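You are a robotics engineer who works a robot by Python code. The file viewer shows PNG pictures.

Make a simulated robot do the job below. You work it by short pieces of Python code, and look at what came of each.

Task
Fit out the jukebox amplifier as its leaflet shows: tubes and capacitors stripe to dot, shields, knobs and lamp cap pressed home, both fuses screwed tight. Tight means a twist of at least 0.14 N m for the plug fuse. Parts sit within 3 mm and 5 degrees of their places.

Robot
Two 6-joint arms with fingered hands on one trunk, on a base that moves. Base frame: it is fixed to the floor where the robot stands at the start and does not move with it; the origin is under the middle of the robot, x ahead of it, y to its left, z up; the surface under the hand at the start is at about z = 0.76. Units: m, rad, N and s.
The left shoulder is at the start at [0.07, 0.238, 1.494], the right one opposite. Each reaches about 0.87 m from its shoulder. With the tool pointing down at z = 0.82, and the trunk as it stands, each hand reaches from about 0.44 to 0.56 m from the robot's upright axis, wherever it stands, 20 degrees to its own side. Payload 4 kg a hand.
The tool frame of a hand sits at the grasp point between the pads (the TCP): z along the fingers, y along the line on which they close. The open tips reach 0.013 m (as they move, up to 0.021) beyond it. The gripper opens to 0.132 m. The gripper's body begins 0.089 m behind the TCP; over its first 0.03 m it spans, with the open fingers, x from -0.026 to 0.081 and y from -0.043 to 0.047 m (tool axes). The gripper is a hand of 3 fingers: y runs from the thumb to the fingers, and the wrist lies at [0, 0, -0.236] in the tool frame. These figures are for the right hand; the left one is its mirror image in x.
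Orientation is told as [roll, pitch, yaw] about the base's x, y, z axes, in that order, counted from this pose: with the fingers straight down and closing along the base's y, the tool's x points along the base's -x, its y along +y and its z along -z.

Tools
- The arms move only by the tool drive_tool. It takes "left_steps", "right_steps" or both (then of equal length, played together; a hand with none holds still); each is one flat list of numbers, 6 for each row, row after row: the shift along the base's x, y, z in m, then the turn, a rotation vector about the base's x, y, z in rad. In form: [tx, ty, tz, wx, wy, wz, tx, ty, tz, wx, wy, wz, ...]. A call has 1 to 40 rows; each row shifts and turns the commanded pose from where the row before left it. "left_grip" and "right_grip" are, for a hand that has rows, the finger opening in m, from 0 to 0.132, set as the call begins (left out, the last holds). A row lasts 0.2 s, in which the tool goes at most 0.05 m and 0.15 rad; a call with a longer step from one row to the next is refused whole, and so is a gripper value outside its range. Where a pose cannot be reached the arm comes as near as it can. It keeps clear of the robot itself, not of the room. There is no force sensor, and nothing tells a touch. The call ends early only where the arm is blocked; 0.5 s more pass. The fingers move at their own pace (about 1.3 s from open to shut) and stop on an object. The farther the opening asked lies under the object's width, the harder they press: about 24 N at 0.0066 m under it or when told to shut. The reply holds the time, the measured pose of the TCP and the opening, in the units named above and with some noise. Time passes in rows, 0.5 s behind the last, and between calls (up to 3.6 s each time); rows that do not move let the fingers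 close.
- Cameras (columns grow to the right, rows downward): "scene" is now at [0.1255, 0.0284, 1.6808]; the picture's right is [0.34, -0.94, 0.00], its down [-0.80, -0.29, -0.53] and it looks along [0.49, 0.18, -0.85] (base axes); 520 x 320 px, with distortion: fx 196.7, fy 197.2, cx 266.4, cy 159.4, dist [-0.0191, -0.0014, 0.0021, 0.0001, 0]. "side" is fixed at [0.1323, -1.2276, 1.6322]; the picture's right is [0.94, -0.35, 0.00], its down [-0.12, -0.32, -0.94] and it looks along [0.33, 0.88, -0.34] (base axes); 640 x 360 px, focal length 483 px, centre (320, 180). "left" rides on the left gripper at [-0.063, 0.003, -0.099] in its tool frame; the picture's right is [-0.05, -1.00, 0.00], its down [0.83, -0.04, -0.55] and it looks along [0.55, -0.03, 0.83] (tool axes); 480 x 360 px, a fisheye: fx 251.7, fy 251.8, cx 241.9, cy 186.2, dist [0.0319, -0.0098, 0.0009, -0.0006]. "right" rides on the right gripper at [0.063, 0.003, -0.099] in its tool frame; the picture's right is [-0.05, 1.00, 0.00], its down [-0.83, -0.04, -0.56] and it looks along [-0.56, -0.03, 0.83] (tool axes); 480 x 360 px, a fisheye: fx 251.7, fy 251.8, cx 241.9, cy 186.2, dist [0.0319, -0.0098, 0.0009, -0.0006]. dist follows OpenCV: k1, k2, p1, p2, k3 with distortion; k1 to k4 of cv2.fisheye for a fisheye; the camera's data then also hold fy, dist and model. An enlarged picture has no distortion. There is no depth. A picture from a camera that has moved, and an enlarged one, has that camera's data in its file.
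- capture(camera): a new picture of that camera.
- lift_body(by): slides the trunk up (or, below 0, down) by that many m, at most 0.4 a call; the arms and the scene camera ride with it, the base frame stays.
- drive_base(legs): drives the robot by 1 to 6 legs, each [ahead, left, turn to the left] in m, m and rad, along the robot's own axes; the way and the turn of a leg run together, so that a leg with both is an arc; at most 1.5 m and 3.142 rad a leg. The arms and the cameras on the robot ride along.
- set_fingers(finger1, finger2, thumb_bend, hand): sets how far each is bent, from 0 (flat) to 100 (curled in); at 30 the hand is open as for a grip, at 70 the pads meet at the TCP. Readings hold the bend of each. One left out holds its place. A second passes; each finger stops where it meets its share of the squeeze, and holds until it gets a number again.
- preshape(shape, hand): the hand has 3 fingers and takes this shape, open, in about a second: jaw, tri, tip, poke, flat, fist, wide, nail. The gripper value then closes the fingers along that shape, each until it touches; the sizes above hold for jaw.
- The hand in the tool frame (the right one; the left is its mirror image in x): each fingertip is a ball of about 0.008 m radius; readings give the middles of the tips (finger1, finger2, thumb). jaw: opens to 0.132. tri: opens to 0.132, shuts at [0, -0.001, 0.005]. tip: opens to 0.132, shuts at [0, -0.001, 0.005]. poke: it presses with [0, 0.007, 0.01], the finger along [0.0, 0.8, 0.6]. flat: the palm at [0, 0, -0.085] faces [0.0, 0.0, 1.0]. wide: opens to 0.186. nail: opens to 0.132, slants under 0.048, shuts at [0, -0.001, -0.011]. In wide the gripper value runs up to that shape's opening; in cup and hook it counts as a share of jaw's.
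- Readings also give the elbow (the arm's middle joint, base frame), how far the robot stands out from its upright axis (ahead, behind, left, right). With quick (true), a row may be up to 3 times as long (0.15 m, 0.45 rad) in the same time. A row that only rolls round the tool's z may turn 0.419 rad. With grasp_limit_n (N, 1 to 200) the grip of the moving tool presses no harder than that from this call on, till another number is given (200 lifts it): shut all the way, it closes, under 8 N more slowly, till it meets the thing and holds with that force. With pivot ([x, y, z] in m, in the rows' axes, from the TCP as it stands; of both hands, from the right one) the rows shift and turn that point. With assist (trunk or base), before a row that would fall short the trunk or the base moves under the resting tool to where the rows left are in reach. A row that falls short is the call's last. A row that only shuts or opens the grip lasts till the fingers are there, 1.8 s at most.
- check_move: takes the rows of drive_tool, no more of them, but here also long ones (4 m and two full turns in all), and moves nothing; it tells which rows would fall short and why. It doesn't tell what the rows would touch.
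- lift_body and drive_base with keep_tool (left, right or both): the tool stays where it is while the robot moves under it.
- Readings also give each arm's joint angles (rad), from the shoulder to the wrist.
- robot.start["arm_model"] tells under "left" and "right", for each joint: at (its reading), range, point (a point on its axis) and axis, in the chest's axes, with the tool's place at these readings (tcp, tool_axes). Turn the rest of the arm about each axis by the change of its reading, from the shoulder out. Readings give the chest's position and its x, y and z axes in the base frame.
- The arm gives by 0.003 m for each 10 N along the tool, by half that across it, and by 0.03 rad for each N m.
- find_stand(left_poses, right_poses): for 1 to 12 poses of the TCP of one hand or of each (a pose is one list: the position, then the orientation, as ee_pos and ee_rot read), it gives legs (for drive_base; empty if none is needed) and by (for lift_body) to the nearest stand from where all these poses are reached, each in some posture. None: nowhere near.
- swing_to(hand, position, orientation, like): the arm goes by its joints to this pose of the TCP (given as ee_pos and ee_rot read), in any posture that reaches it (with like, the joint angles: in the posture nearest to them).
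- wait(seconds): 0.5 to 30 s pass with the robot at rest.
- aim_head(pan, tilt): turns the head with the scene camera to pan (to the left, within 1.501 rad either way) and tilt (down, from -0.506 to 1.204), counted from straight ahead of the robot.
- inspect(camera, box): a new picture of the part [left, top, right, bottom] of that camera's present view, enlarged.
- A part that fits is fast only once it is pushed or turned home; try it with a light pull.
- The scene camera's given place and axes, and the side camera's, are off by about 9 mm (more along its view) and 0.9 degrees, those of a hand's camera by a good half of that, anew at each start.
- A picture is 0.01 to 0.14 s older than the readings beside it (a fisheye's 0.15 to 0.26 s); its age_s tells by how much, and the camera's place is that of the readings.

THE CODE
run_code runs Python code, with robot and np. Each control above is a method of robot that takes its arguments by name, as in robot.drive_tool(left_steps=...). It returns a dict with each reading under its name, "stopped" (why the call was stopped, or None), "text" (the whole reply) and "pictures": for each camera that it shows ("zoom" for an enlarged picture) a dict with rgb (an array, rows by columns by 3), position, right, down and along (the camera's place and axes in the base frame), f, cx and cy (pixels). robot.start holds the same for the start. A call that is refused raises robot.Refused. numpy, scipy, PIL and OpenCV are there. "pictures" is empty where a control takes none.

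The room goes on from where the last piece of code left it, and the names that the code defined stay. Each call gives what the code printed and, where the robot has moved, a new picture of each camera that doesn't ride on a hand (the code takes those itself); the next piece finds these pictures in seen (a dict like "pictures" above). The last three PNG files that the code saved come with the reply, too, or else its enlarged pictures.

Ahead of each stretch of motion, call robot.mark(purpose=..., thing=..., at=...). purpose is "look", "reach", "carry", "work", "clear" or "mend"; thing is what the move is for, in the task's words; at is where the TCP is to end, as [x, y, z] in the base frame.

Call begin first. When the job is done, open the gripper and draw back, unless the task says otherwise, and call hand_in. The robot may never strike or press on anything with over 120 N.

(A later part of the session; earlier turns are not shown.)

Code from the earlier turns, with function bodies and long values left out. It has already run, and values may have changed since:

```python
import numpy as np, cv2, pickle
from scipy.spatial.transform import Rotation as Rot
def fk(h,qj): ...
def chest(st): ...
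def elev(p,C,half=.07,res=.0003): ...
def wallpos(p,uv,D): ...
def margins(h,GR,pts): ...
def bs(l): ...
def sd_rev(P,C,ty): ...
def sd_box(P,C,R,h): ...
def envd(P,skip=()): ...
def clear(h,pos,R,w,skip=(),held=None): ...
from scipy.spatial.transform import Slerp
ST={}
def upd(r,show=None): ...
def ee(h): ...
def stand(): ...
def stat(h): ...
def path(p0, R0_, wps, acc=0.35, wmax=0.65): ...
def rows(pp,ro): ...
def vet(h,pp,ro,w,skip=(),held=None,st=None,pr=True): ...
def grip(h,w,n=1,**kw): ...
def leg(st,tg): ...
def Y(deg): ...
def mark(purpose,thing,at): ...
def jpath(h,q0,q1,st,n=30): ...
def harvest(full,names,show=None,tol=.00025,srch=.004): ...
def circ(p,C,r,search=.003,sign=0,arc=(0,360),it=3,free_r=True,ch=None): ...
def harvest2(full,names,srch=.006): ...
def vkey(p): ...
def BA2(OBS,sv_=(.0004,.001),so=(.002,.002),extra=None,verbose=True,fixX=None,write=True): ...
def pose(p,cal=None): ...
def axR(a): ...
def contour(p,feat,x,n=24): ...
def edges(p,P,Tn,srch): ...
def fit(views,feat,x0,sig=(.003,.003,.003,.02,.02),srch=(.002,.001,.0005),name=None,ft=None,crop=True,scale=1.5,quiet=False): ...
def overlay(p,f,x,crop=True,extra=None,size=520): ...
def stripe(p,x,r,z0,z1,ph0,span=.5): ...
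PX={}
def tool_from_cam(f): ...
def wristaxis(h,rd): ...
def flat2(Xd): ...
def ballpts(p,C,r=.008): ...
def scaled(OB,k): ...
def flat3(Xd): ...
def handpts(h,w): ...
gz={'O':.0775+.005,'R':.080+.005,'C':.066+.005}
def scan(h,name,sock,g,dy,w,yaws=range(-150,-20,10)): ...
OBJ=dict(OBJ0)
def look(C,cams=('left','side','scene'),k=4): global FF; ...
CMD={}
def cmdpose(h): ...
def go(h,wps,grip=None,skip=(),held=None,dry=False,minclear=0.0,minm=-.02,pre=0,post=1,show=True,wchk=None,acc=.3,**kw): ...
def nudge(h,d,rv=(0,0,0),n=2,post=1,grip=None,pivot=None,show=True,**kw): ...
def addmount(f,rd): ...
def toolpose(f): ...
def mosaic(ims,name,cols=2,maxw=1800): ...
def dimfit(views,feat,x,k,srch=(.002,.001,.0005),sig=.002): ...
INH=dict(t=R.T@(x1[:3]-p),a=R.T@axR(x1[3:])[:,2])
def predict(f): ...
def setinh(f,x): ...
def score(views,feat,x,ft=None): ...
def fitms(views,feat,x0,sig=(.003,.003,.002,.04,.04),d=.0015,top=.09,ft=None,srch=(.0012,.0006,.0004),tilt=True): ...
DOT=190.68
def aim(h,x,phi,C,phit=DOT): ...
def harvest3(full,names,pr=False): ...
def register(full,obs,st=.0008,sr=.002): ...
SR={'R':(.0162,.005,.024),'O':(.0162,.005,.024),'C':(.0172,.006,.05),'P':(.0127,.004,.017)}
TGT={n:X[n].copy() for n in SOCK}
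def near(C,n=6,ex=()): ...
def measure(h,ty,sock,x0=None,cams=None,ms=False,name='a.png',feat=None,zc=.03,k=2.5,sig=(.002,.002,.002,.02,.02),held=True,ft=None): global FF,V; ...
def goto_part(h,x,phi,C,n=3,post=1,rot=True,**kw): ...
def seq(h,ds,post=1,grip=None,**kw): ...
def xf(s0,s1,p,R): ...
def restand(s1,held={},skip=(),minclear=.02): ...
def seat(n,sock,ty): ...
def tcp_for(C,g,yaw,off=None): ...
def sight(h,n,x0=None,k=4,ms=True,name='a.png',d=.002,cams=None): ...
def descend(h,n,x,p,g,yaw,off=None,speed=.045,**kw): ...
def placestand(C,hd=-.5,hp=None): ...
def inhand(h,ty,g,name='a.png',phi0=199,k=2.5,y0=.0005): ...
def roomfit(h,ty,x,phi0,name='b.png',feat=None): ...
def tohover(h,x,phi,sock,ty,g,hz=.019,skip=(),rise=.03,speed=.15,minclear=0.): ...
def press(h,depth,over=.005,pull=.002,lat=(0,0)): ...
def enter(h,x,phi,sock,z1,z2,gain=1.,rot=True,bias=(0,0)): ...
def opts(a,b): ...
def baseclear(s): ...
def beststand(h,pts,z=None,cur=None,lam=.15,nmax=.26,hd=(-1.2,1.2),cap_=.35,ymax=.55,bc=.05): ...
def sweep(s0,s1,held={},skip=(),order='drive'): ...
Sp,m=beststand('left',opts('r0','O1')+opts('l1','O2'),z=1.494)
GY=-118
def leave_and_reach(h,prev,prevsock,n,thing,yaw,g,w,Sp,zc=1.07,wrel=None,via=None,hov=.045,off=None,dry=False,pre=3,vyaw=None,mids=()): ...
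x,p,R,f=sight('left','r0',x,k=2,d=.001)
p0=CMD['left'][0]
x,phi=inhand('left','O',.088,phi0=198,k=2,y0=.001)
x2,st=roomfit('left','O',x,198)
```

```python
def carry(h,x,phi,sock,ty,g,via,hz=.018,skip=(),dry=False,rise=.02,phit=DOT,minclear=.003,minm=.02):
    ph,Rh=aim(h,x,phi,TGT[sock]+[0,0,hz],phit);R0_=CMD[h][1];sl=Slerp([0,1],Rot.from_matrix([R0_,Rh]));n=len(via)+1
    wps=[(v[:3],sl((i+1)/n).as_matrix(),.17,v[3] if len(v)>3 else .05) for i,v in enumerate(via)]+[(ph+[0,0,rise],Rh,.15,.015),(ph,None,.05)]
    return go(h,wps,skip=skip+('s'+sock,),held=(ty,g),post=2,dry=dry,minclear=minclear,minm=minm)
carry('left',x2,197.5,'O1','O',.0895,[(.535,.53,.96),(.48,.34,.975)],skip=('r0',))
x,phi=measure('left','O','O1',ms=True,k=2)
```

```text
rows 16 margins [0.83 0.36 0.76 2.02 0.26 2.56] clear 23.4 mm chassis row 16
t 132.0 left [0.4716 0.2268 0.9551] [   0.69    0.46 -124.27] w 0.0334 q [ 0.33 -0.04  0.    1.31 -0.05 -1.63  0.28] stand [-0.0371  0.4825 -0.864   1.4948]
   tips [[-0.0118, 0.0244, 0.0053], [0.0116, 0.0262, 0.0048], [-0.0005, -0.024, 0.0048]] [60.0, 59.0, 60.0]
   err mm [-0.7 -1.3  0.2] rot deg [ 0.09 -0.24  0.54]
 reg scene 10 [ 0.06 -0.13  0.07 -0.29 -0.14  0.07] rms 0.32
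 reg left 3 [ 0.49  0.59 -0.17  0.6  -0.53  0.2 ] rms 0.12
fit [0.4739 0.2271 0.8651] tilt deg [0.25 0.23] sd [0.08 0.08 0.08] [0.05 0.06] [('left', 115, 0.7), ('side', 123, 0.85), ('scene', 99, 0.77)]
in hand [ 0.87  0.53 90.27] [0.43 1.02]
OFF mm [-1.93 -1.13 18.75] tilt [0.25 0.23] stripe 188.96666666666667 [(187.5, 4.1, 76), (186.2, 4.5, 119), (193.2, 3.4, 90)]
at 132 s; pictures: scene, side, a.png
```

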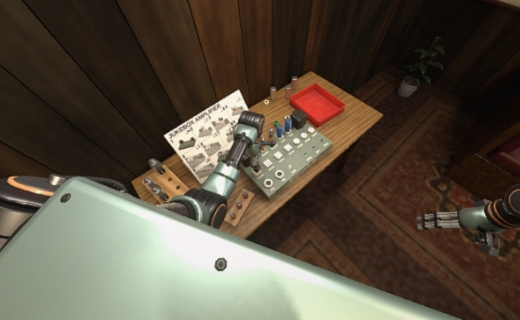

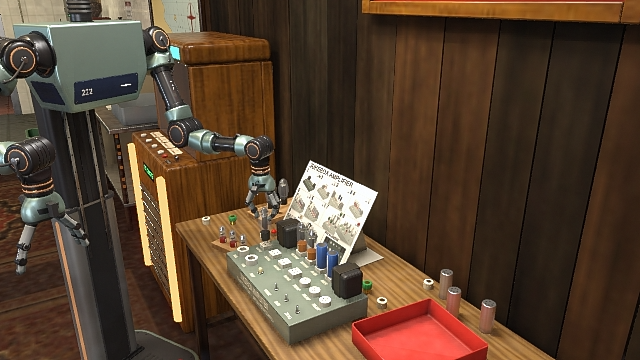

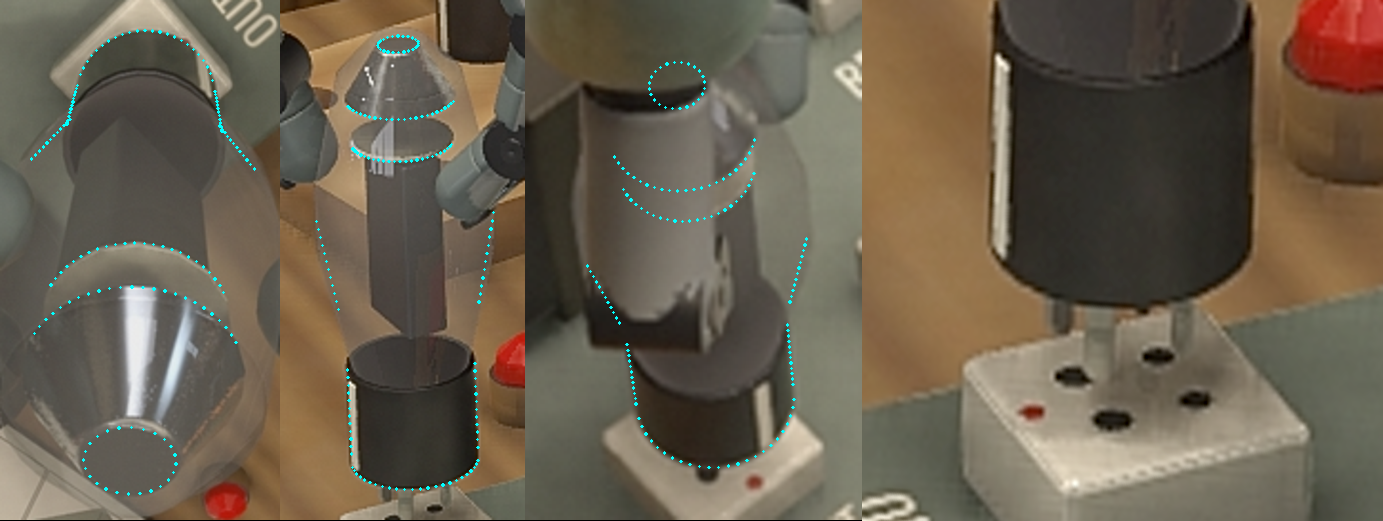

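```python
SR['O']=(.0166,.005,.024);SR['R']=(.0166,.005,.024)
def toward(h,x,phi,sock,z1,gain=1.,rot=False,n=3):
    C=TGT[sock].copy();C[:2]=x[:2]+gain*(C[:2]-x[:2]);return goto_part(h,x,phi,C+[0,0,z1],rot=rot,n=n)
toward('left',x,None,'O1',.0145,gain=.85)
x,phi=measure('left','O','O1',x0=np.r_[TGT['O1']+[0,0,.0145]],ms=True,k=2)
```

```text
t 133.0 left [0.4734 0.2286 0.9507] [   0.69    0.46 -124.27] w 0.0334 q [ 0.33 -0.03  0.    1.3  -0.04 -1.61  0.28] stand [-0.0371  0.4825 -0.864   1.4948]
   tips [[-0.0118, 0.0244, 0.0053], [0.0116, 0.0262, 0.0048], [-0.0005, -0.024, 0.0048]] [60.0, 59.0, 60.0]
   moved mm [ 1.8  1.8 -4.4] asked [ 1.6  1.  -4.3] err [-0.5 -0.4  0.1] rot [ 0.09 -0.24  0.54]
 reg scene 10 [ 0.05 -0.12  0.07 -0.26 -0.13  0.07] rms 0.30
 reg left 3 [-0.12  0.17  0.86  0.24  0.21 -0.38] rms 0.18
fit [0.4766 0.2297 0.8613] tilt deg [0.44 0.08] sd [0.08 0.1  0.08] [0.06 0.06] [('left', 112, 0.62), ('side', 121, 0.88), ('scene', 100, 0.67)]
in hand [ 1.34  0.65 90.44] [0.24 0.97]
OFF mm [ 0.8   1.39 14.88] tilt [0.44 0.08] stripe 189.73333333333335 [(188.7, 3.9, 70), (189.2, 4.2, 108), (191.3, 3.2, 89)]
at 133 s; pictures: scene, side, a.png
```

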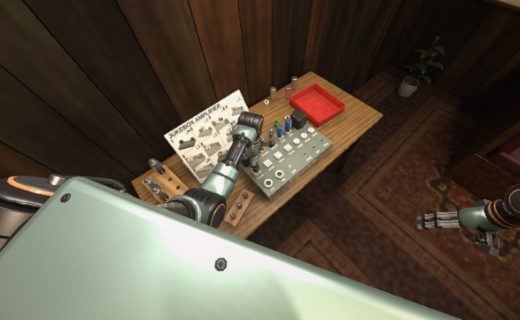

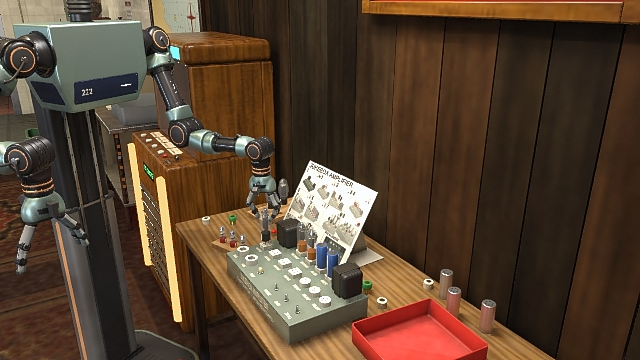

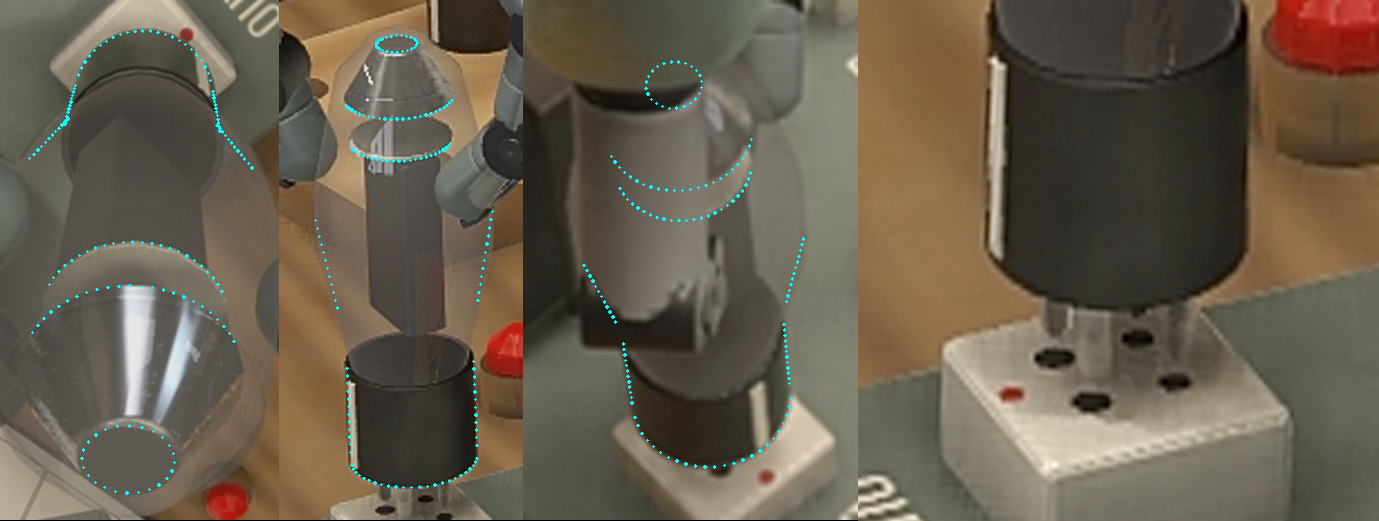

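```python
enter('left',x,None,'O1',.014,.0095,gain=.8,rot=False)
x,phi=measure('left','O','O1',x0=np.r_[TGT['O1']+[0,0,.0105]],ms=True,k=2)
```

```text
t 134.1 left [0.4724 0.2261 0.9463] [   0.69    0.46 -124.27] w 0.0334 q [ 0.34 -0.04  0.    1.27 -0.04 -1.6   0.28] stand [-0.0371  0.4825 -0.864   1.4947]
   tips [[-0.0118, 0.0244, 0.0053], [0.0116, 0.0262, 0.0048], [-0.0005, -0.024, 0.0048]] [61.0, 59.0, 60.0]
   moved mm [-1.  -2.5 -4.4] err [-0.9 -1.8  1.1] rot [ 0.09 -0.24  0.54]
 reg scene 10 [ 0.07 -0.1   0.04 -0.21 -0.13  0.11] rms 0.32
 reg left 3 [-0.57  0.11  1.76  0.21  0.68 -0.27] rms 0.21
fit [0.4759 0.2277 0.8558] tilt deg [0.17 0.23] sd [0.08 0.09 0.1 ] [0.07 0.06] [('left', 109, 0.72), ('side', 125, 0.71), ('scene', 97, 0.76)]
in hand [ 1.41  0.51 91.67] [0.56 0.95]
OFF mm [ 0.07 -0.59  9.48] tilt [0.17 0.23] stripe 189.73333333333335 [(189.2, 3.8, 72), (188.2, 4.5, 113), (191.8, 3.1, 79)]
at 134 s; pictures: scene, side, a.png
```

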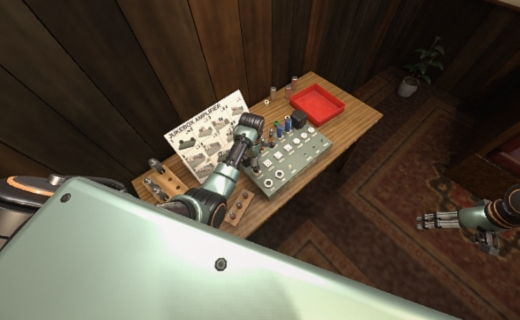

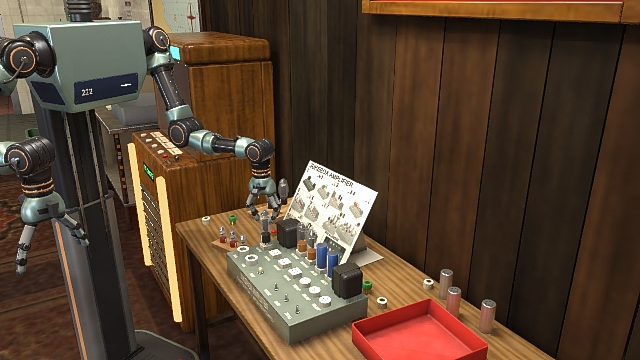

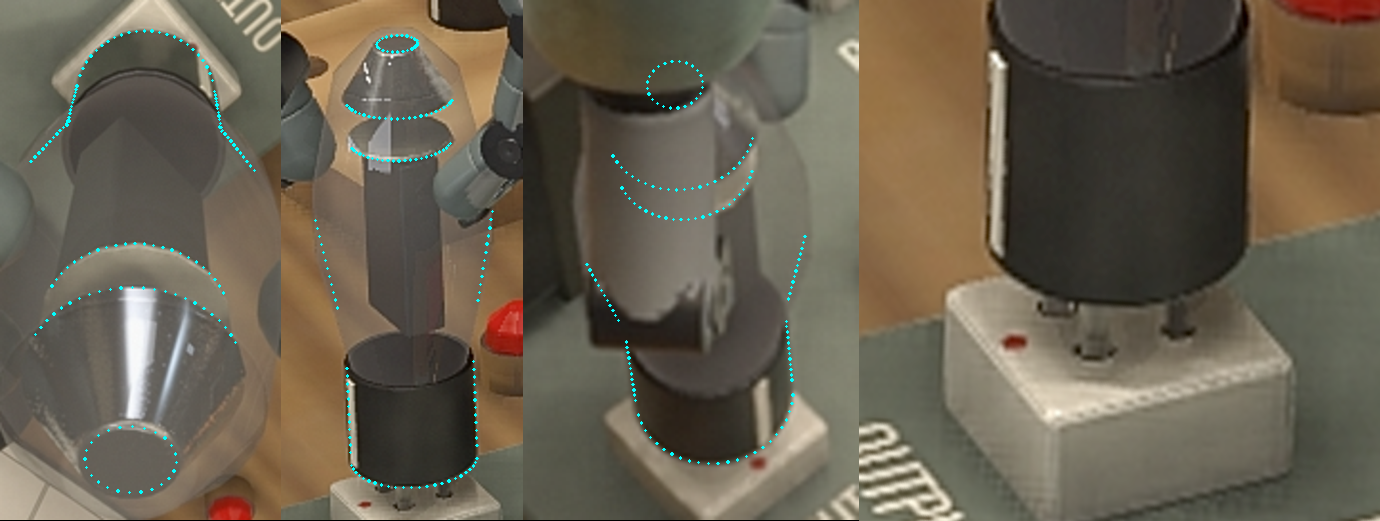

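```python
mark('work','first output tube',CMD['left'][0]-[0,0,.010])
press('left',.0098,over=.005,pull=.003,lat=(0,.0003))
x,phi=measure('left','O','O1',x0=np.r_[TGT['O1']],ms=True,k=2,cams=('side','scene'))
print(ARM['left'].solve(stand(),opts('l1','O2'),Y(-120))[1].min(1))
```

```text
t 136.2 left [0.4731 0.2269 0.936 ] [   0.63    0.46 -124.27] w 0.0337 q [ 0.33 -0.03  0.    1.25 -0.04 -1.57  0.28] stand [-0.0371  0.4825 -0.864   1.4932]
   tips [[-0.0118, 0.0244, 0.0053], [0.0116, 0.0262, 0.0048], [-0.0005, -0.024, 0.0048]] [61.0, 59.0, 60.0]
   moved mm [  0.7   0.8 -10.3] err [-0.2 -1.3 -2.4] rot [ 0.12 -0.2   0.54]
 reg scene 10 [ 0.04 -0.12  0.08 -0.3  -0.12  0.07] rms 0.29
 reg left 3 [ 0.59  0.1   0.08  0.1  -0.56  0.28] rms 0.10
fit [0.4759 0.2281 0.8458] tilt deg [-0.18 -0.03] sd [0.1  0.12 0.09] [0.11 0.08] [('side', 122, 0.9), ('scene', 92, 0.78)]
in hand [ 0.82  0.79 90.01] [0.59 0.51]
OFF mm [ 0.13 -0.16 -0.59] tilt [-0.18 -0.03] stripe 191.05 [(189.3, 4.3, 96), (192.8, 3.1, 72)]
[0.512  0.2917 0.2436 0.3053 0.4893 0.2511 0.2161]
at 136 s; pictures: scene, side, a.png
```

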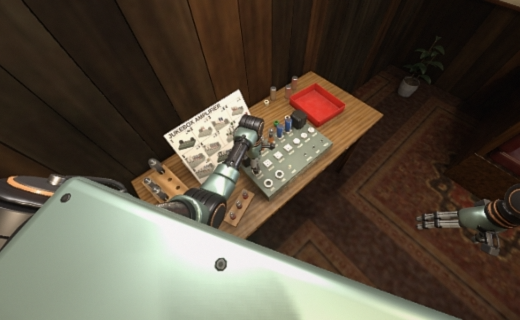

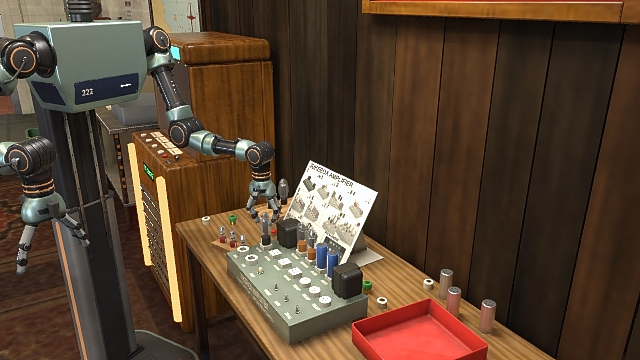

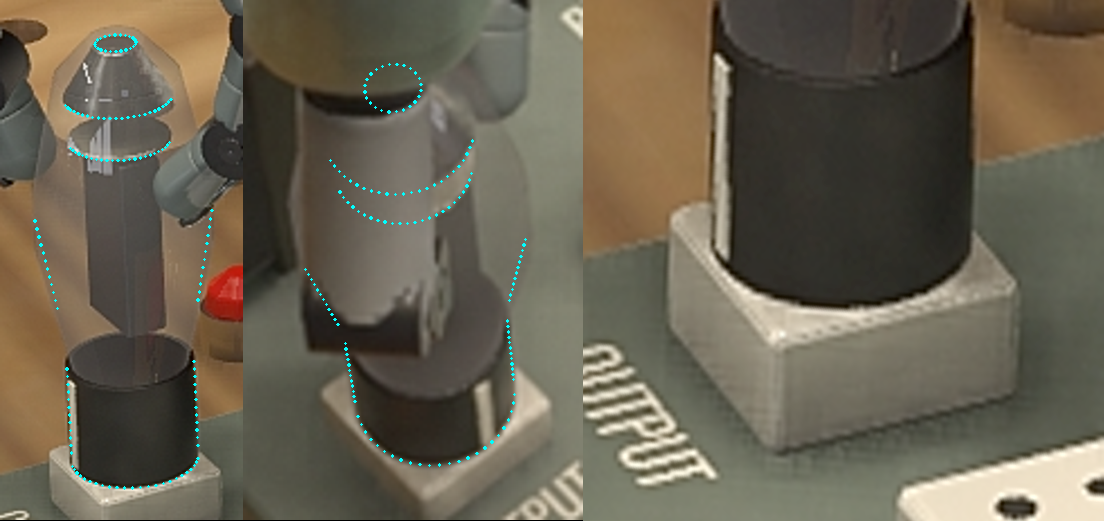

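```python
seat('r0','O1','O')
def leave_direct(h,prev,prevsock,n,thing,yaw,g,w,up,via,hov=.05,off=None,pre=3):
    pg=tcp_for(OBJ[n][1],g,yaw,off);p0=CMD[h][0];sl=Slerp([0,1],Rot.from_matrix([CMD[h][1],Y(yaw)]))
    wps=[(p0+[0,0,up],None,.1,.008)]+[(v[:3],sl((i+1)/len(via)).as_matrix(),.18,v[3] if len(v)>3 else .05) for i,v in enumerate(via)]+[(pg+[0,0,hov],Y(yaw),.12)]
    mark('reach',thing,pg);go(h,wps,grip=w,pre=pre,post=2,minclear=.002)
leave_direct('left','first output tube','O1','l1','second output tube',GY,gz['O'],.057,.058,[(.49,.36,.99),(.58,.60,.94)])
x,p,R,f=sight('left','l1',OBJ['l1'][1]+[0,0,.0004],k=3)
descend('left','l1',x,(p+CMD['left'][0])/2,gz['O'],GY)
x,p,R,f=sight('left','l1',x,k=2,d=.001,name='b.png');print('at contact height',(R.T@(x[:3]+[0,0,.085]-p)*1000).round(2))
```

```text
rows 20 margins [0.74 0.33 0.78 1.72 0.21 2.57] clear 6.7 mm iO1 row 0
t 142.8 left [0.6054 0.6654 0.9218] [   0.23    0.   -117.74] w 0.0563 q [-0.44  1.04  0.    1.32  1.17 -1.01  0.13] stand [-0.0371  0.4825 -0.864   1.4929]
   tips [[-0.0119, 0.0369, 0.0049], [0.0122, 0.0363, 0.005], [0.0, -0.0371, 0.0035]] [53.0, 53.0, 53.0]
   err mm [-0.7 -0.4  2.3] rot deg [-0.11 -0.2   0.26]
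fit [0.608  0.6634 0.78  ] tilt deg [-0.07 -0.01] sd [0.08 0.07 0.18] [0.04 0.04] [('left', 126, 0.78)]
part in tool [  0.15   2.36 141.58] tool [0.6056 0.6644 0.9216] cmd [0.6061 0.6658 0.9195] [(197.3, 3.7, 57)]
rows 7 margins [0.74 0.33 0.64 1.72 0.73 2.89] clear 11.7 mm l2 row 7
t 144.7 left [0.6086 0.6659 0.8691] [   0.23    0.   -117.74] w 0.0563 q [-0.25  0.85  0.    1.08  1.02 -1.02 -0.04] stand [-0.0371  0.4825 -0.864   1.4929]
   tips [[-0.0119, 0.0369, 0.0049], [0.0122, 0.0363, 0.005], [0.0, -0.0371, 0.0035]] [53.0, 53.0, 53.0]
   err mm [1.6 1.4 0.2] rot deg [-0.11 -0.2   0.26]
fit [0.6081 0.6653 0.7803] tilt deg [-0.09 -0.03] sd [0.08 0.09 0.14] [0.04 0.04] [('left', 123, 0.83)]
part in tool [ 0.19 -0.79 89.59] tool [0.6085 0.6648 0.8699] cmd [0.607  0.6645 0.8689] [(197.6, 3.6, 64)]
at contact height [ 0.23 -0.57  4.59]
at 145 s; pictures: scene, side, a.png, b.png
```

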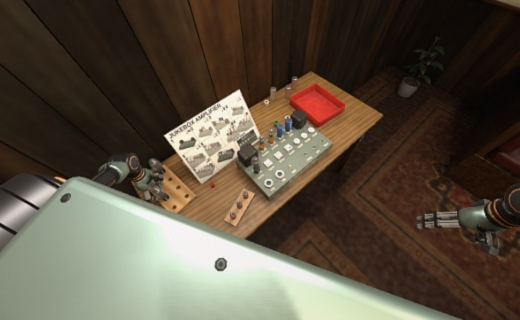

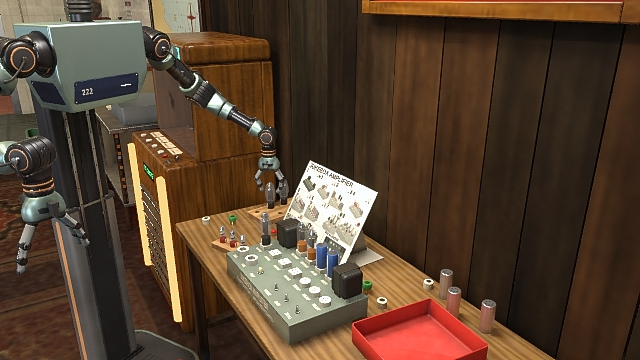

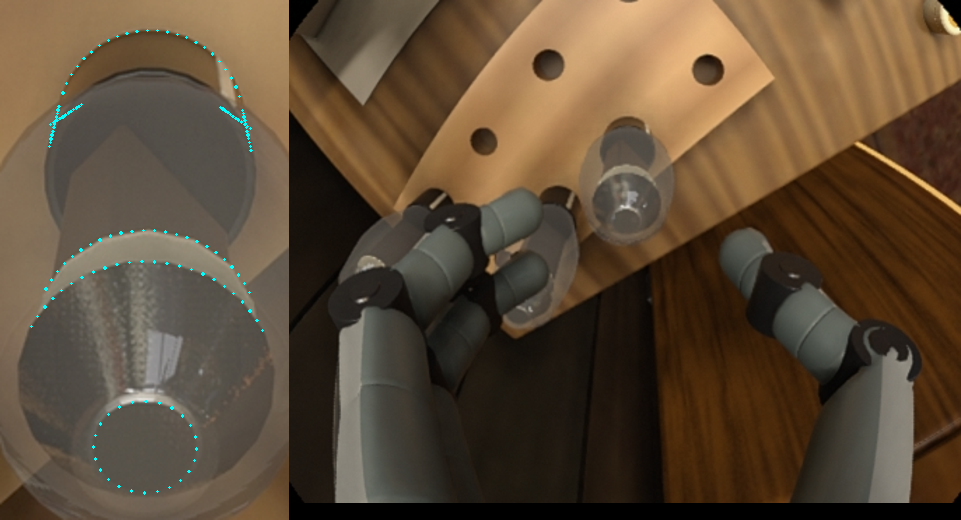

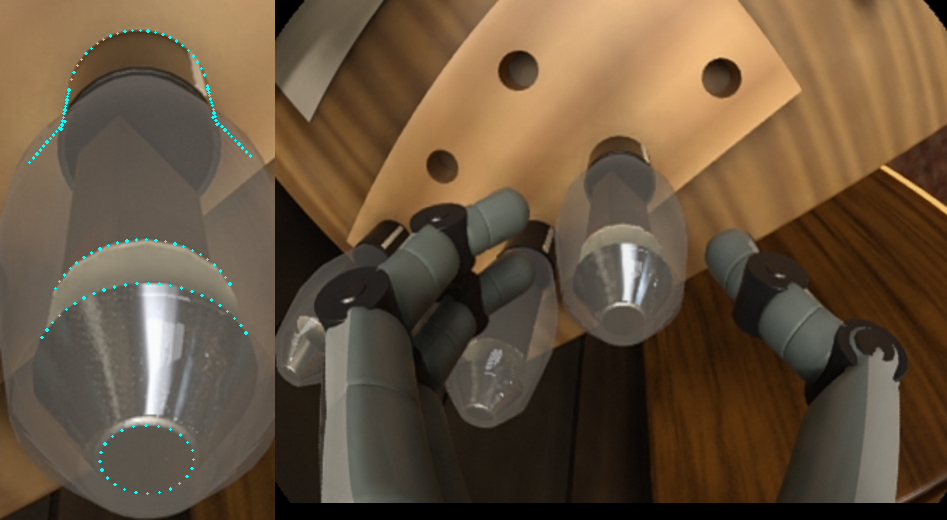

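```python
def pick_lift(h,n,ty,thing,sock,g,phi0=198,k=2,up=.04,y0=.001):
    grip(h,0.0);mark('carry',thing,TGT[sock]+[0,0,g]);p0=CMD[h][0]
    go(h,[(p0+[0,0,.018],None,.04),(p0+[0,0,up],None,.08)],skip=(n,'rack','rack2','table'),held=(ty,g),post=0,show=False)
    x,phi=inhand(h,ty,g-.001,phi0=phi0,k=k,y0=y0);x2,st=roomfit(h,ty,x,phi0);return x,x2,phi,st
x,x2,phi,st=pick_lift('left','l1','O','second output tube','O2',.089)
carry('left',x2,197.5,'O2','O',.0895,[(.53,.53,.96),(.405,.27,.98),(.425,.165,.975,.03)],skip=('l1',),dry=True);
```

```text
t 146.4 left [0.6087 0.6658 0.869 ] [   0.23    0.   -117.74] w 0.0344 q [-0.25  0.85  0.    1.08  1.02 -1.02 -0.04] stand [-0.0371  0.4825 -0.864   1.4929]
   tips [[-0.0115, 0.0237, 0.0055], [0.012, 0.0267, 0.0058], [-0.0003, -0.0251, 0.0027]] [60.0, 59.0, 60.0]
rows 5 margins [0.78 0.38 0.64 1.76 0.74 2.92] clear 13.3 mm l2 row 0
fit [0.6069 0.6647 0.8208] tilt deg [-0.03  1.49] sd [0.12 0.11 0.24] [0.09 0.07] [('left', 116, 0.77)]
fit [0.6069 0.6647 0.8207] tilt deg [-0.03  1.5 ] sd [0.11 0.11 0.24] [0.09 0.07] [('left', 119, 0.78)]
in hand [-0.41 -0.76 89.21] [0.85 1.5 ]
stripe (197.4, 3.8, 69)
fit [0.6048 0.6661 0.8204] tilt deg [0.21 1.52] sd [0.17 0.13 0.11] [0.09 0.1 ] [('side', 116, 0.67), ('scene', 121, 0.88)]
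room [0.6048 0.6661 0.8204 0.0037 0.0265] [(200.2, 3.7, 131), (198.5, 3.3, 98)]
rows 23 margins [0.74 0.2  0.4  1.76 0.23 2.52] clear 18.2 mm iO1 row 16
at 148 s; pictures: scene, side, a.png, b.png
```

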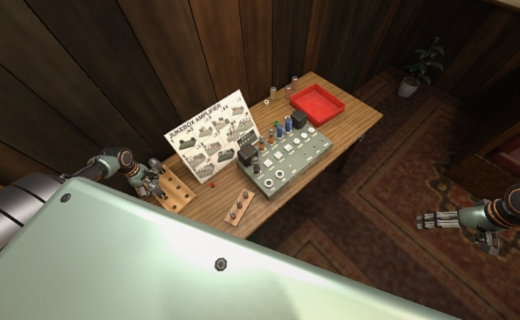

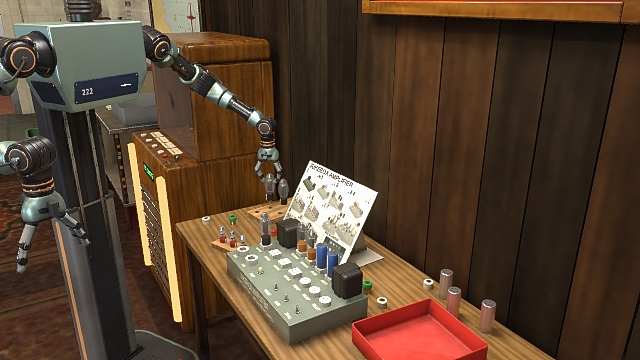

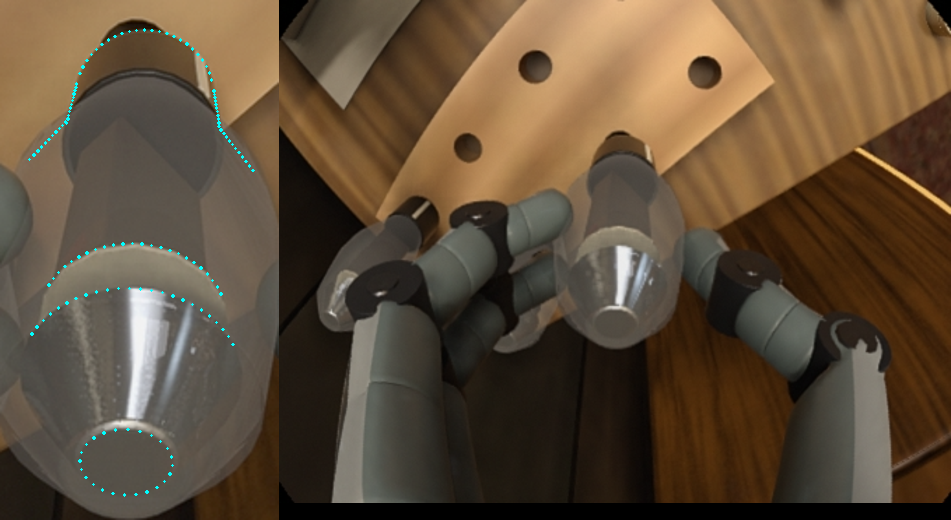

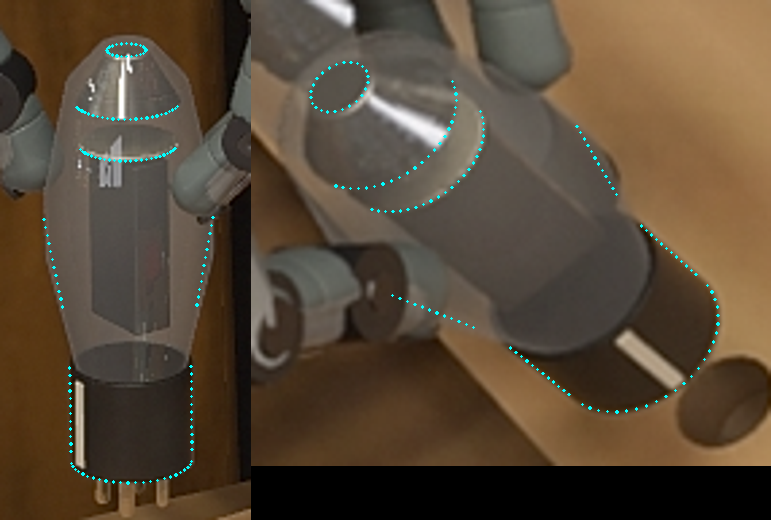

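```python
def virt(h,x2,bias=(.0008,0,.0008)):
    p,R=CMD[h];return np.r_[p+R@(INH['t']+bias),x2[3:]]
carry('left',virt('left',(x+x2)/2),198.5,'O2','O',.0895,[(.53,.53,.96),(.405,.27,.98),(.425,.165,.975,.03)],skip=('l1',))
x,phi=measure('left','O','O2',ms=True,k=2)
```

```text
rows 23 margins [0.74 0.2  0.42 1.76 0.23 2.52] clear 18.2 mm iO1 row 16
t 152.4 left [0.4144 0.2274 0.9774] [   1.43    0.69 -121.98] w 0.0343 q [ 0.2  -0.17  0.    1.54 -0.18 -1.72  0.31] stand [-0.0371  0.4825 -0.864   1.4938]
   tips [[-0.0115, 0.0237, 0.0055], [0.0118, 0.0251, 0.0049], [-0.0003, -0.0251, 0.0027]] [61.0, 60.0, 60.0]
   err mm [-72.4  68.3  23.1] rot deg [ 0.02 -0.08  3.83]
 reg scene 9 [ 0.09 -0.13  0.08 -0.22 -0.18 -0.01] rms 0.30
 reg left 4 [ 0.59 -0.25 -0.42 -0.19 -0.42 -0.88] rms 0.12
fit [0.4162 0.228  0.8891] tilt deg [ 0.4  -0.05] sd [0.09 0.11 0.08] [0.07 0.06] [('left', 104, 0.68), ('side', 116, 0.91), ('scene', 67, 0.64)]
in hand [ 0.66 -0.69 88.81] [0.15 1.47]
OFF mm [-72.6   68.64  42.78] tilt [ 0.4  -0.05] stripe 192.5666666666667 [(191.0, 3.9, 66), (192.0, 4.0, 92), (194.7, 3.2, 78)]
at 152 s; pictures: scene, side, a.png
```

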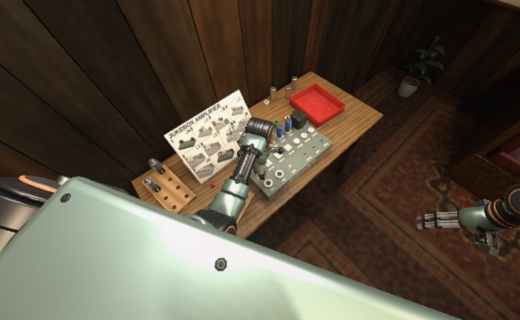

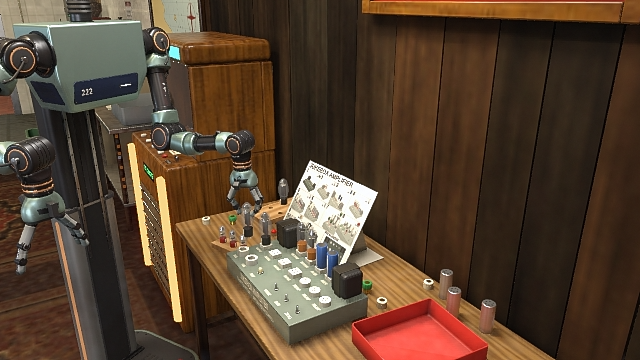

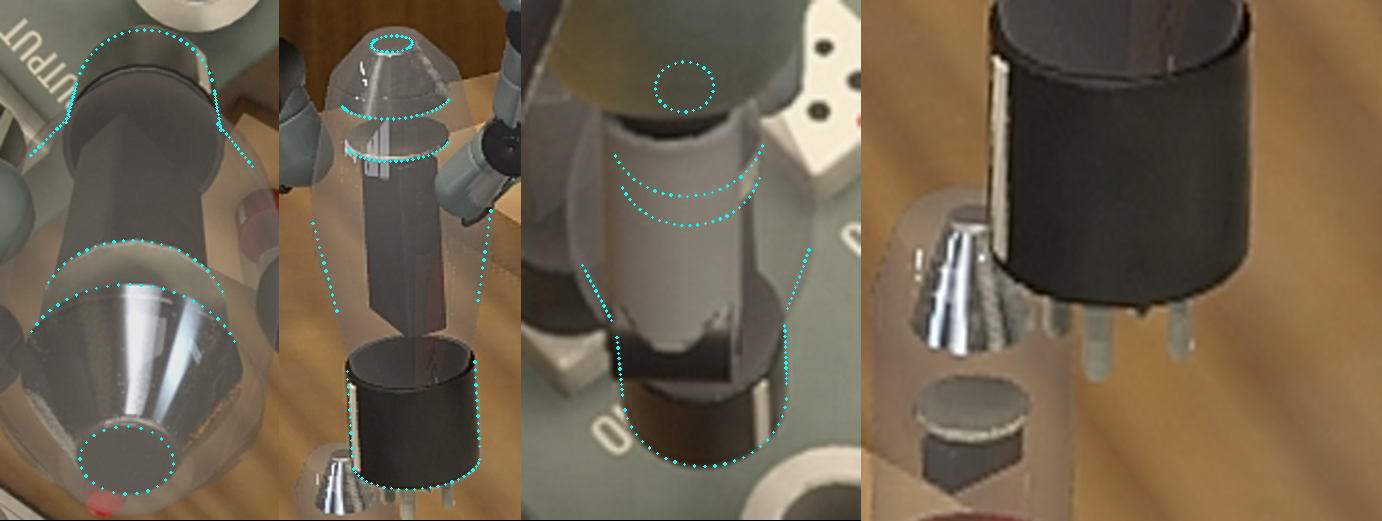

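```python
print(ST['text']);print(cmdpose('left')[0])
```

```text
clock: 152.4
left_ee_pos: [0.4144, 0.2274, 0.9774]
left_ee_rot: [0.025, 0.012, -2.129]
left_gripper_width: 0.0343
left_shape: jaw
left_bend: [61.0, 60.0, 60.0]
left_fingertips: [[-0.0115, 0.0237, 0.0055], [0.0118, 0.0251, 0.0049], [-0.0003, -0.0251, 0.0027]]
left_joint angles: [0.202, -0.169, 0.0, 1.538, -0.185, -1.721, 0.314]
left_elbow: [0.208, 0.4779, 1.1902]
left hand out of reach, approached as far as the arm can: row 17 (row 17: the arm would meet the robot's body; short by 0.021 m and 0.0 rad)
right_ee_pos: [-0.1007, -0.0964, 1.0893]
right_ee_rot: [0.002, -0.001, -0.871]
right_gripper_width: 0.132
right_shape: jaw
right_bend: [30.0, 30.0, 30.0]
right_fingertips: [[0.0114, 0.0746, 0.0054], [-0.0122, 0.0745, 0.005], [0.0001, -0.0752, 0.0045]]
right_joint angles: [-0.051, 0.885, 0.0, 1.934, 0.904, -1.745, -1.285]
right_elbow: [-0.3509, 0.1, 1.2862]
left joints allow a turn about the tool's z of: [3.316, -2.618]
trunk travel left (down, up): [-0.94, 0.0]
robot x, y, heading: [-0.0371, 0.4825, -0.864]
stands out: [0.551, 0.263, 0.3, 0.563]
chest position: [-0.0373, 0.4786, 1.4938]
chest axes: [[0.6463, -0.763, -0.0019], [0.763, 0.6463, 0.0009], [0.0006, -0.002, 1.0]]
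head pan, tilt: [0.342, 1.014]
[0.4142 0.2302 0.9775]
at 152 s; pictures: scene, side
```

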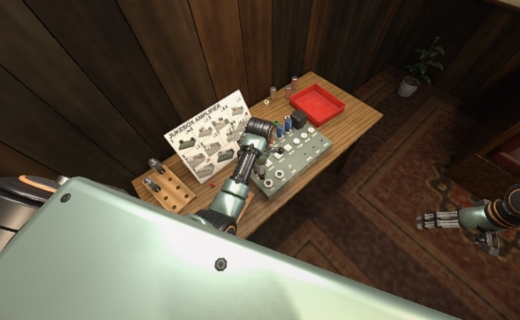

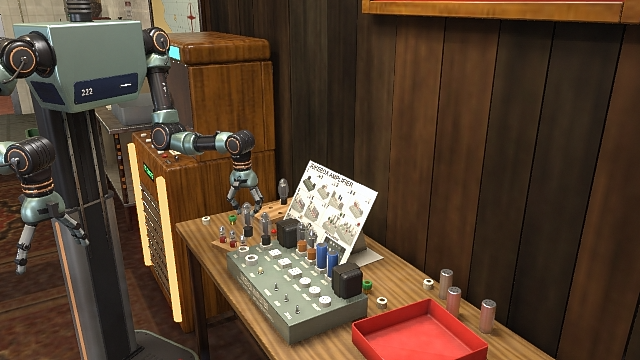

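```python
CMD['left']=(cmdpose('left')[0],ee('left')[1]);p0,R0_=CMD['left'];c,Rc=chest(stand())
for q1_ in [-.2,0.2,.5,.8]:
    out=[]
    for q2_ in [0,-.1,-.15,-.2,-.25,-.3,-.35]:
        qq=np.array([q1_,q2_,0,1.3 if q1_>0 else 1.8,0,0,0]);_,_,P,_=fk('left',qq);w=Rc@P[5]+c;tg=w-[0,0,.2363]
        t=robot.check_move(left_steps=[float(v) for v in np.r_[tg-p0,0,0,0]])['text'];out.append('%.2f:%s'%(q2_,'ok' if 'every row' in t else 'body' if 'body' in t else 'lim'))
    print(q1_,out)
def chk(h,rw):
    t=robot.check_move(**{h+'_steps':[float(x) for x in np.ravel(rw)]})['text']
    if 'every row is in reach' not in t: print('CHECK:',t.split('\n')[0]);return False
    return True
def fell(r): return r.get('stopped') or 'out of reach' in r['text'] or 'blocked' in r['text']
def go(h,wps,grip=None,skip=(),held=None,dry=False,minclear=0.0,minm=-.02,pre=0,post=1,show=True,wchk=None,acc=.3,**kw):
    p,R=CMD[h]; pp,ro=path(p,R,wps,acc); w=wchk if wchk is not None else (ST[h+'_gripper_width'] if grip is None or held else grip)
    m,c=vet(h,pp,ro,w,skip,held);ok=chk(h,rows(pp,ro)[:40])
    if dry: return pp,ro
    assert c>=minclear and m>=minm and ok,'vet failed'
    rw=np.r_[np.zeros((pre,6)),rows(pp,ro),np.zeros((post,6))]; assert len(rw)<=40,len(rw)
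    a={h+'_steps':[float(x) for x in rw.ravel()]}
    if grip is not None: a[h+'_grip']=float(grip)
    r=robot.drive_tool(**a,**kw); upd(r); CMD[h]=(pp[-1].copy(),ro[-1].as_matrix())
    if fell(r): print(r['text']); CMD[h]=cmdpose(h); raise RuntimeError('move fell short')
    if show: stat(h); print('   err mm',((ee(h)[0]-pp[-1])*1000).round(1),'rot deg',np.degrees(Rot.from_matrix(ee(h)[1]@ro[-1].as_matrix().T).as_rotvec()).round(2))
    return r
```

```text
-0.2 ['0.00:ok', '-0.10:ok', '-0.15:ok', '-0.20:body', '-0.25:body', '-0.30:body', '-0.35:body']
0.2 ['0.00:ok', '-0.10:ok', '-0.15:ok', '-0.20:body', '-0.25:body', '-0.30:body', '-0.35:body']
0.5 ['0.00:ok', '-0.10:ok', '-0.15:ok', '-0.20:body', '-0.25:body', '-0.30:body', '-0.35:body']
0.8 ['0.00:lim', '-0.10:lim', '-0.15:body', '-0.20:body', '-0.25:body', '-0.30:body', '-0.35:body']
at 152 s; pictures: scene, side
```

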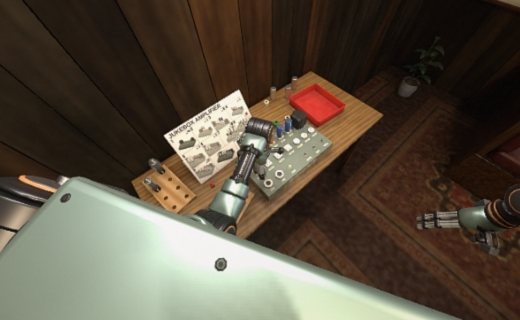

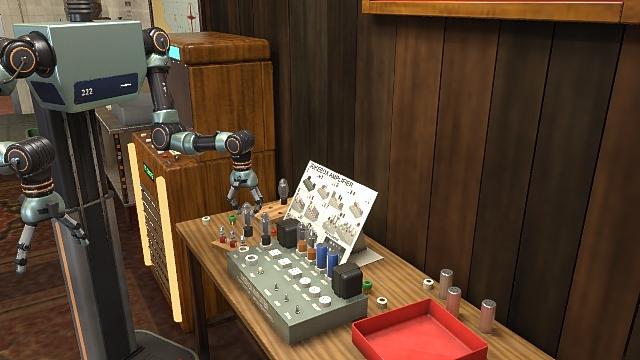

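```python
for h in ARM: ARM[h].rg=ARM[h].rg.copy();ARM[h].rg[1,0]=-.17
mark('carry','second output tube',TGT['O2']+[0,0,.089])
restand(stand()+[-.008,-.085,0,0],held={'left':('O',.089)},skip=('l1',),minclear=.012)
Dz=CMD['left'][0]
x=np.r_[CMD['left'][0]+CMD['left'][1]@INH['t'],x[3:]]
carry('left',x,192.6+np.degrees(stand()[2]+.864),'O2','O',.089,[],skip=('l1',))
x,phi=measure('left','O','O2',ms=True,k=2)
```

```text
base clear 57 mm
  sweep left 17 mm iO1
  sweep right 316 mm table
stand [-0.048   0.3943 -0.868   1.4945] wanted [-0.0451  0.3975 -0.864   1.4938]
t 154.2 left [0.4032 0.1362 0.9775] [   1.32    0.8  -121.98] w 0.0343 q [ 0.2  -0.17  0.    1.54 -0.18 -1.72  0.31] stand [-0.048   0.3943 -0.868   1.4945]
   tips [[-0.0115, 0.0237, 0.0055], [0.0118, 0.0251, 0.0049], [-0.0003, -0.0251, 0.0027]] [61.0, 60.0, 60.0]
t 154.2 right [-0.1117 -0.1875  1.089 ] [  0.17   0.11 -49.85] w 0.132 q [-0.05  0.89  0.    1.94  0.91 -1.74 -1.28] stand [-0.048   0.3943 -0.868   1.4945]
   tips [[0.0114, 0.0746, 0.0054], [-0.0122, 0.0745, 0.005], [0.0001, -0.0752, 0.0045]] [30.0, 30.0, 30.0]
rows 7 margins [ 1.36 -0.01  0.95  2.67  0.3   2.69] clear 22.2 mm chassis row 7
Traceback (most recent call last):
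  File "code95", line 7, in <module>
    carry('left',x,192.6+np.degrees(stand()[2]+.864),'O2','O',.089,[],skip=('l1',))
    ~~~~~^^^^^^^^^^^^^^^^^^^^^^^^^^^^^^^^^^^^^^^^^^^^^^^^^^^^^^^^^^^^^^^^^^^^^^^^^^
  File "code86", line 5, in carry
    return go(h,wps,skip=skip+('s'+sock,),held=(ty,g),post=2,dry=dry,minclear=minclear,minm=minm)
  File "code94", line 18, in go
    assert c>=minclear and m>=minm and ok,'vet failed'
           ^^^^^^^^^^^^^^^^^^^^^^^^^^^^^^
AssertionError: vet failed
at 154 s; pictures: scene, side
```

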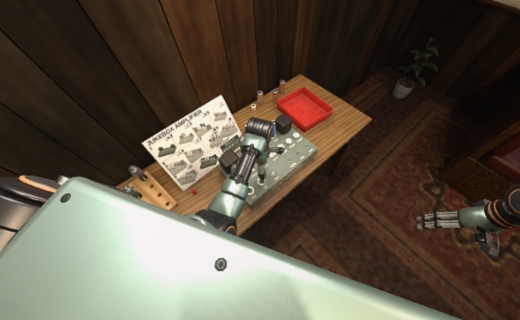

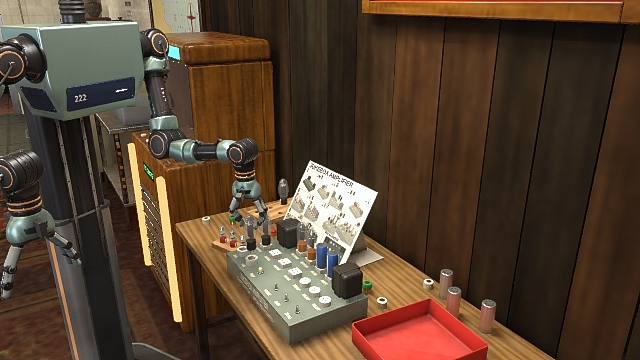

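```python
carry('left',x,192.6+np.degrees(stand()[2]+.864),'O2','O',.089,[],skip=('l1',),minm=-.03)
x,phi=measure('left','O','O2',ms=True,k=2)
```

```text
rows 7 margins [ 1.36 -0.01  0.95  2.67  0.3   2.69] clear 22.2 mm chassis row 7
t 156.0 left [0.4873 0.1603 0.9517] [   1.55    0.46 -123.24] w 0.0343 q [ 0.32  0.04  0.    1.31  0.02 -1.61  0.28] stand [-0.048   0.3948 -0.868   1.4948]
   tips [[-0.0115, 0.0237, 0.0055], [0.0118, 0.0251, 0.0049], [-0.0003, -0.0251, 0.0027]] [61.0, 60.0, 60.0]
   err mm [ 0.7  0.9 -1.4] rot deg [ 0.14 -0.03  0.66]
 reg scene 10 [ 0.14 -0.14  0.1  -0.25 -0.27  0.02] rms 0.24
 reg left 4 [ 0.46 -0.41 -0.9  -0.61 -0.56 -0.79] rms 0.12
fit [0.4892 0.1597 0.8628] tilt deg [-0.35  0.05] sd [0.09 0.07 0.09] [0.05 0.06] [('left', 112, 0.7), ('side', 123, 0.71), ('scene', 89, 0.78)]
in hand [-0.07 -0.79 89.44] [0.7  1.47]
OFF mm [ 0.38  0.29 16.42] tilt [-0.35  0.05] stripe 192.13333333333333 [(191.3, 3.7, 56), (191.1, 4.0, 80), (194.0, 3.2, 78)]
at 156 s; pictures: scene, side, a.png
```

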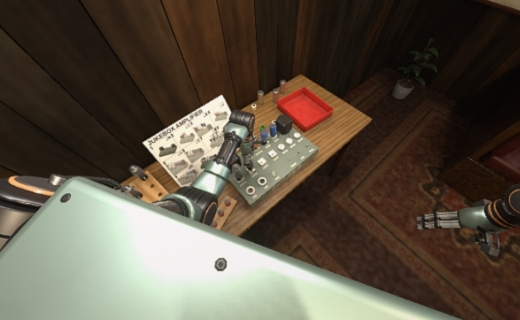

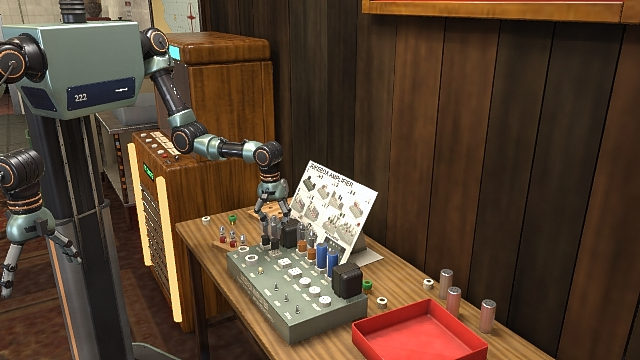

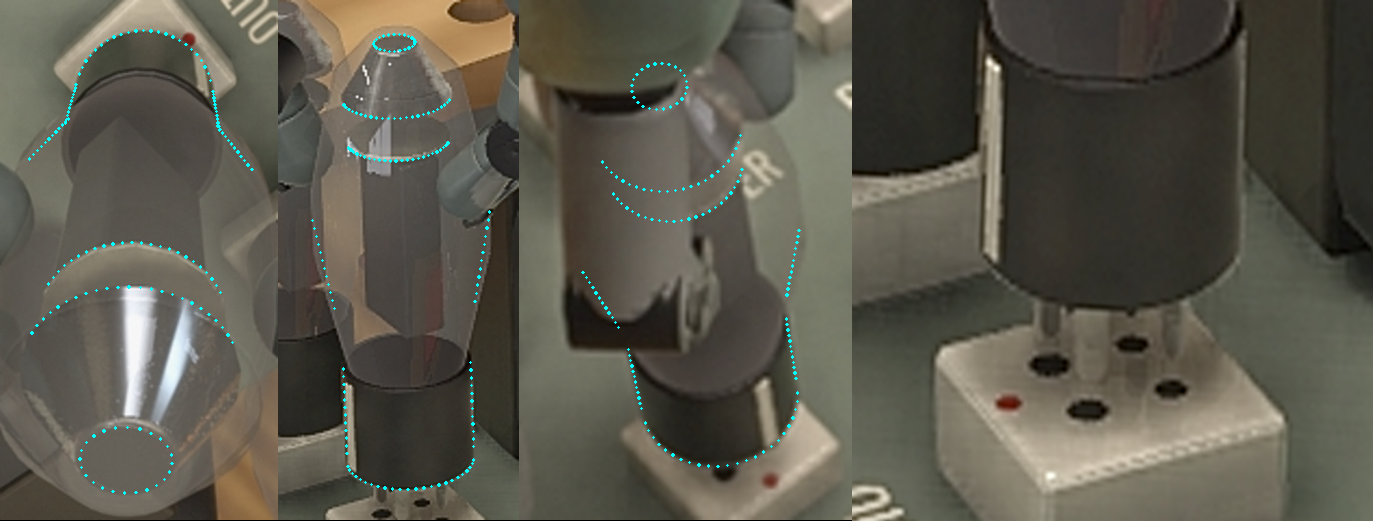

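```python
enter('left',x,191.9,'O2',.0145,.0095,gain=.6)
x,phi=measure('left','O','O2',x0=np.r_[TGT['O2']+[0,0,.0105]],ms=True,k=2)
```

```text
t 157.4 left [0.4873 0.1598 0.9459] [   1.49    0.52 -124.85] w 0.0343 q [ 0.32  0.04  0.    1.29  0.02 -1.59  0.25] stand [-0.048   0.3947 -0.868   1.4948]
   tips [[-0.0128, 0.0237, 0.0051], [0.0118, 0.0251, 0.0049], [-0.0003, -0.0251, 0.0027]] [61.0, 60.0, 60.0]
   moved mm [ 0.  -0.5 -5.8] err [ 1.   1.  -0.3] rot [-0.13  0.04  0.27]
 reg scene 10 [ 0.11 -0.12  0.07 -0.19 -0.2  -0.  ] rms 0.19
 reg left 4 [ 0.88  0.17 -1.06 -0.2  -1.06  0.43] rms 0.13
fit [0.4891 0.1594 0.8563] tilt deg [-0.17  0.2 ] sd [0.09 0.08 0.09] [0.06 0.06] [('left', 111, 0.68), ('side', 120, 0.77), ('scene', 86, 0.87)]
in hand [-0.   -0.99 89.98] [0.85 1.52]
OFF mm [ 0.32 -0.04  9.95] tilt [-0.17  0.2 ] stripe 191.0 [(190.2, 3.4, 46), (187.5, 5.0, 77), (191.8, 3.2, 73)]
at 157 s; pictures: scene, side, a.png
```

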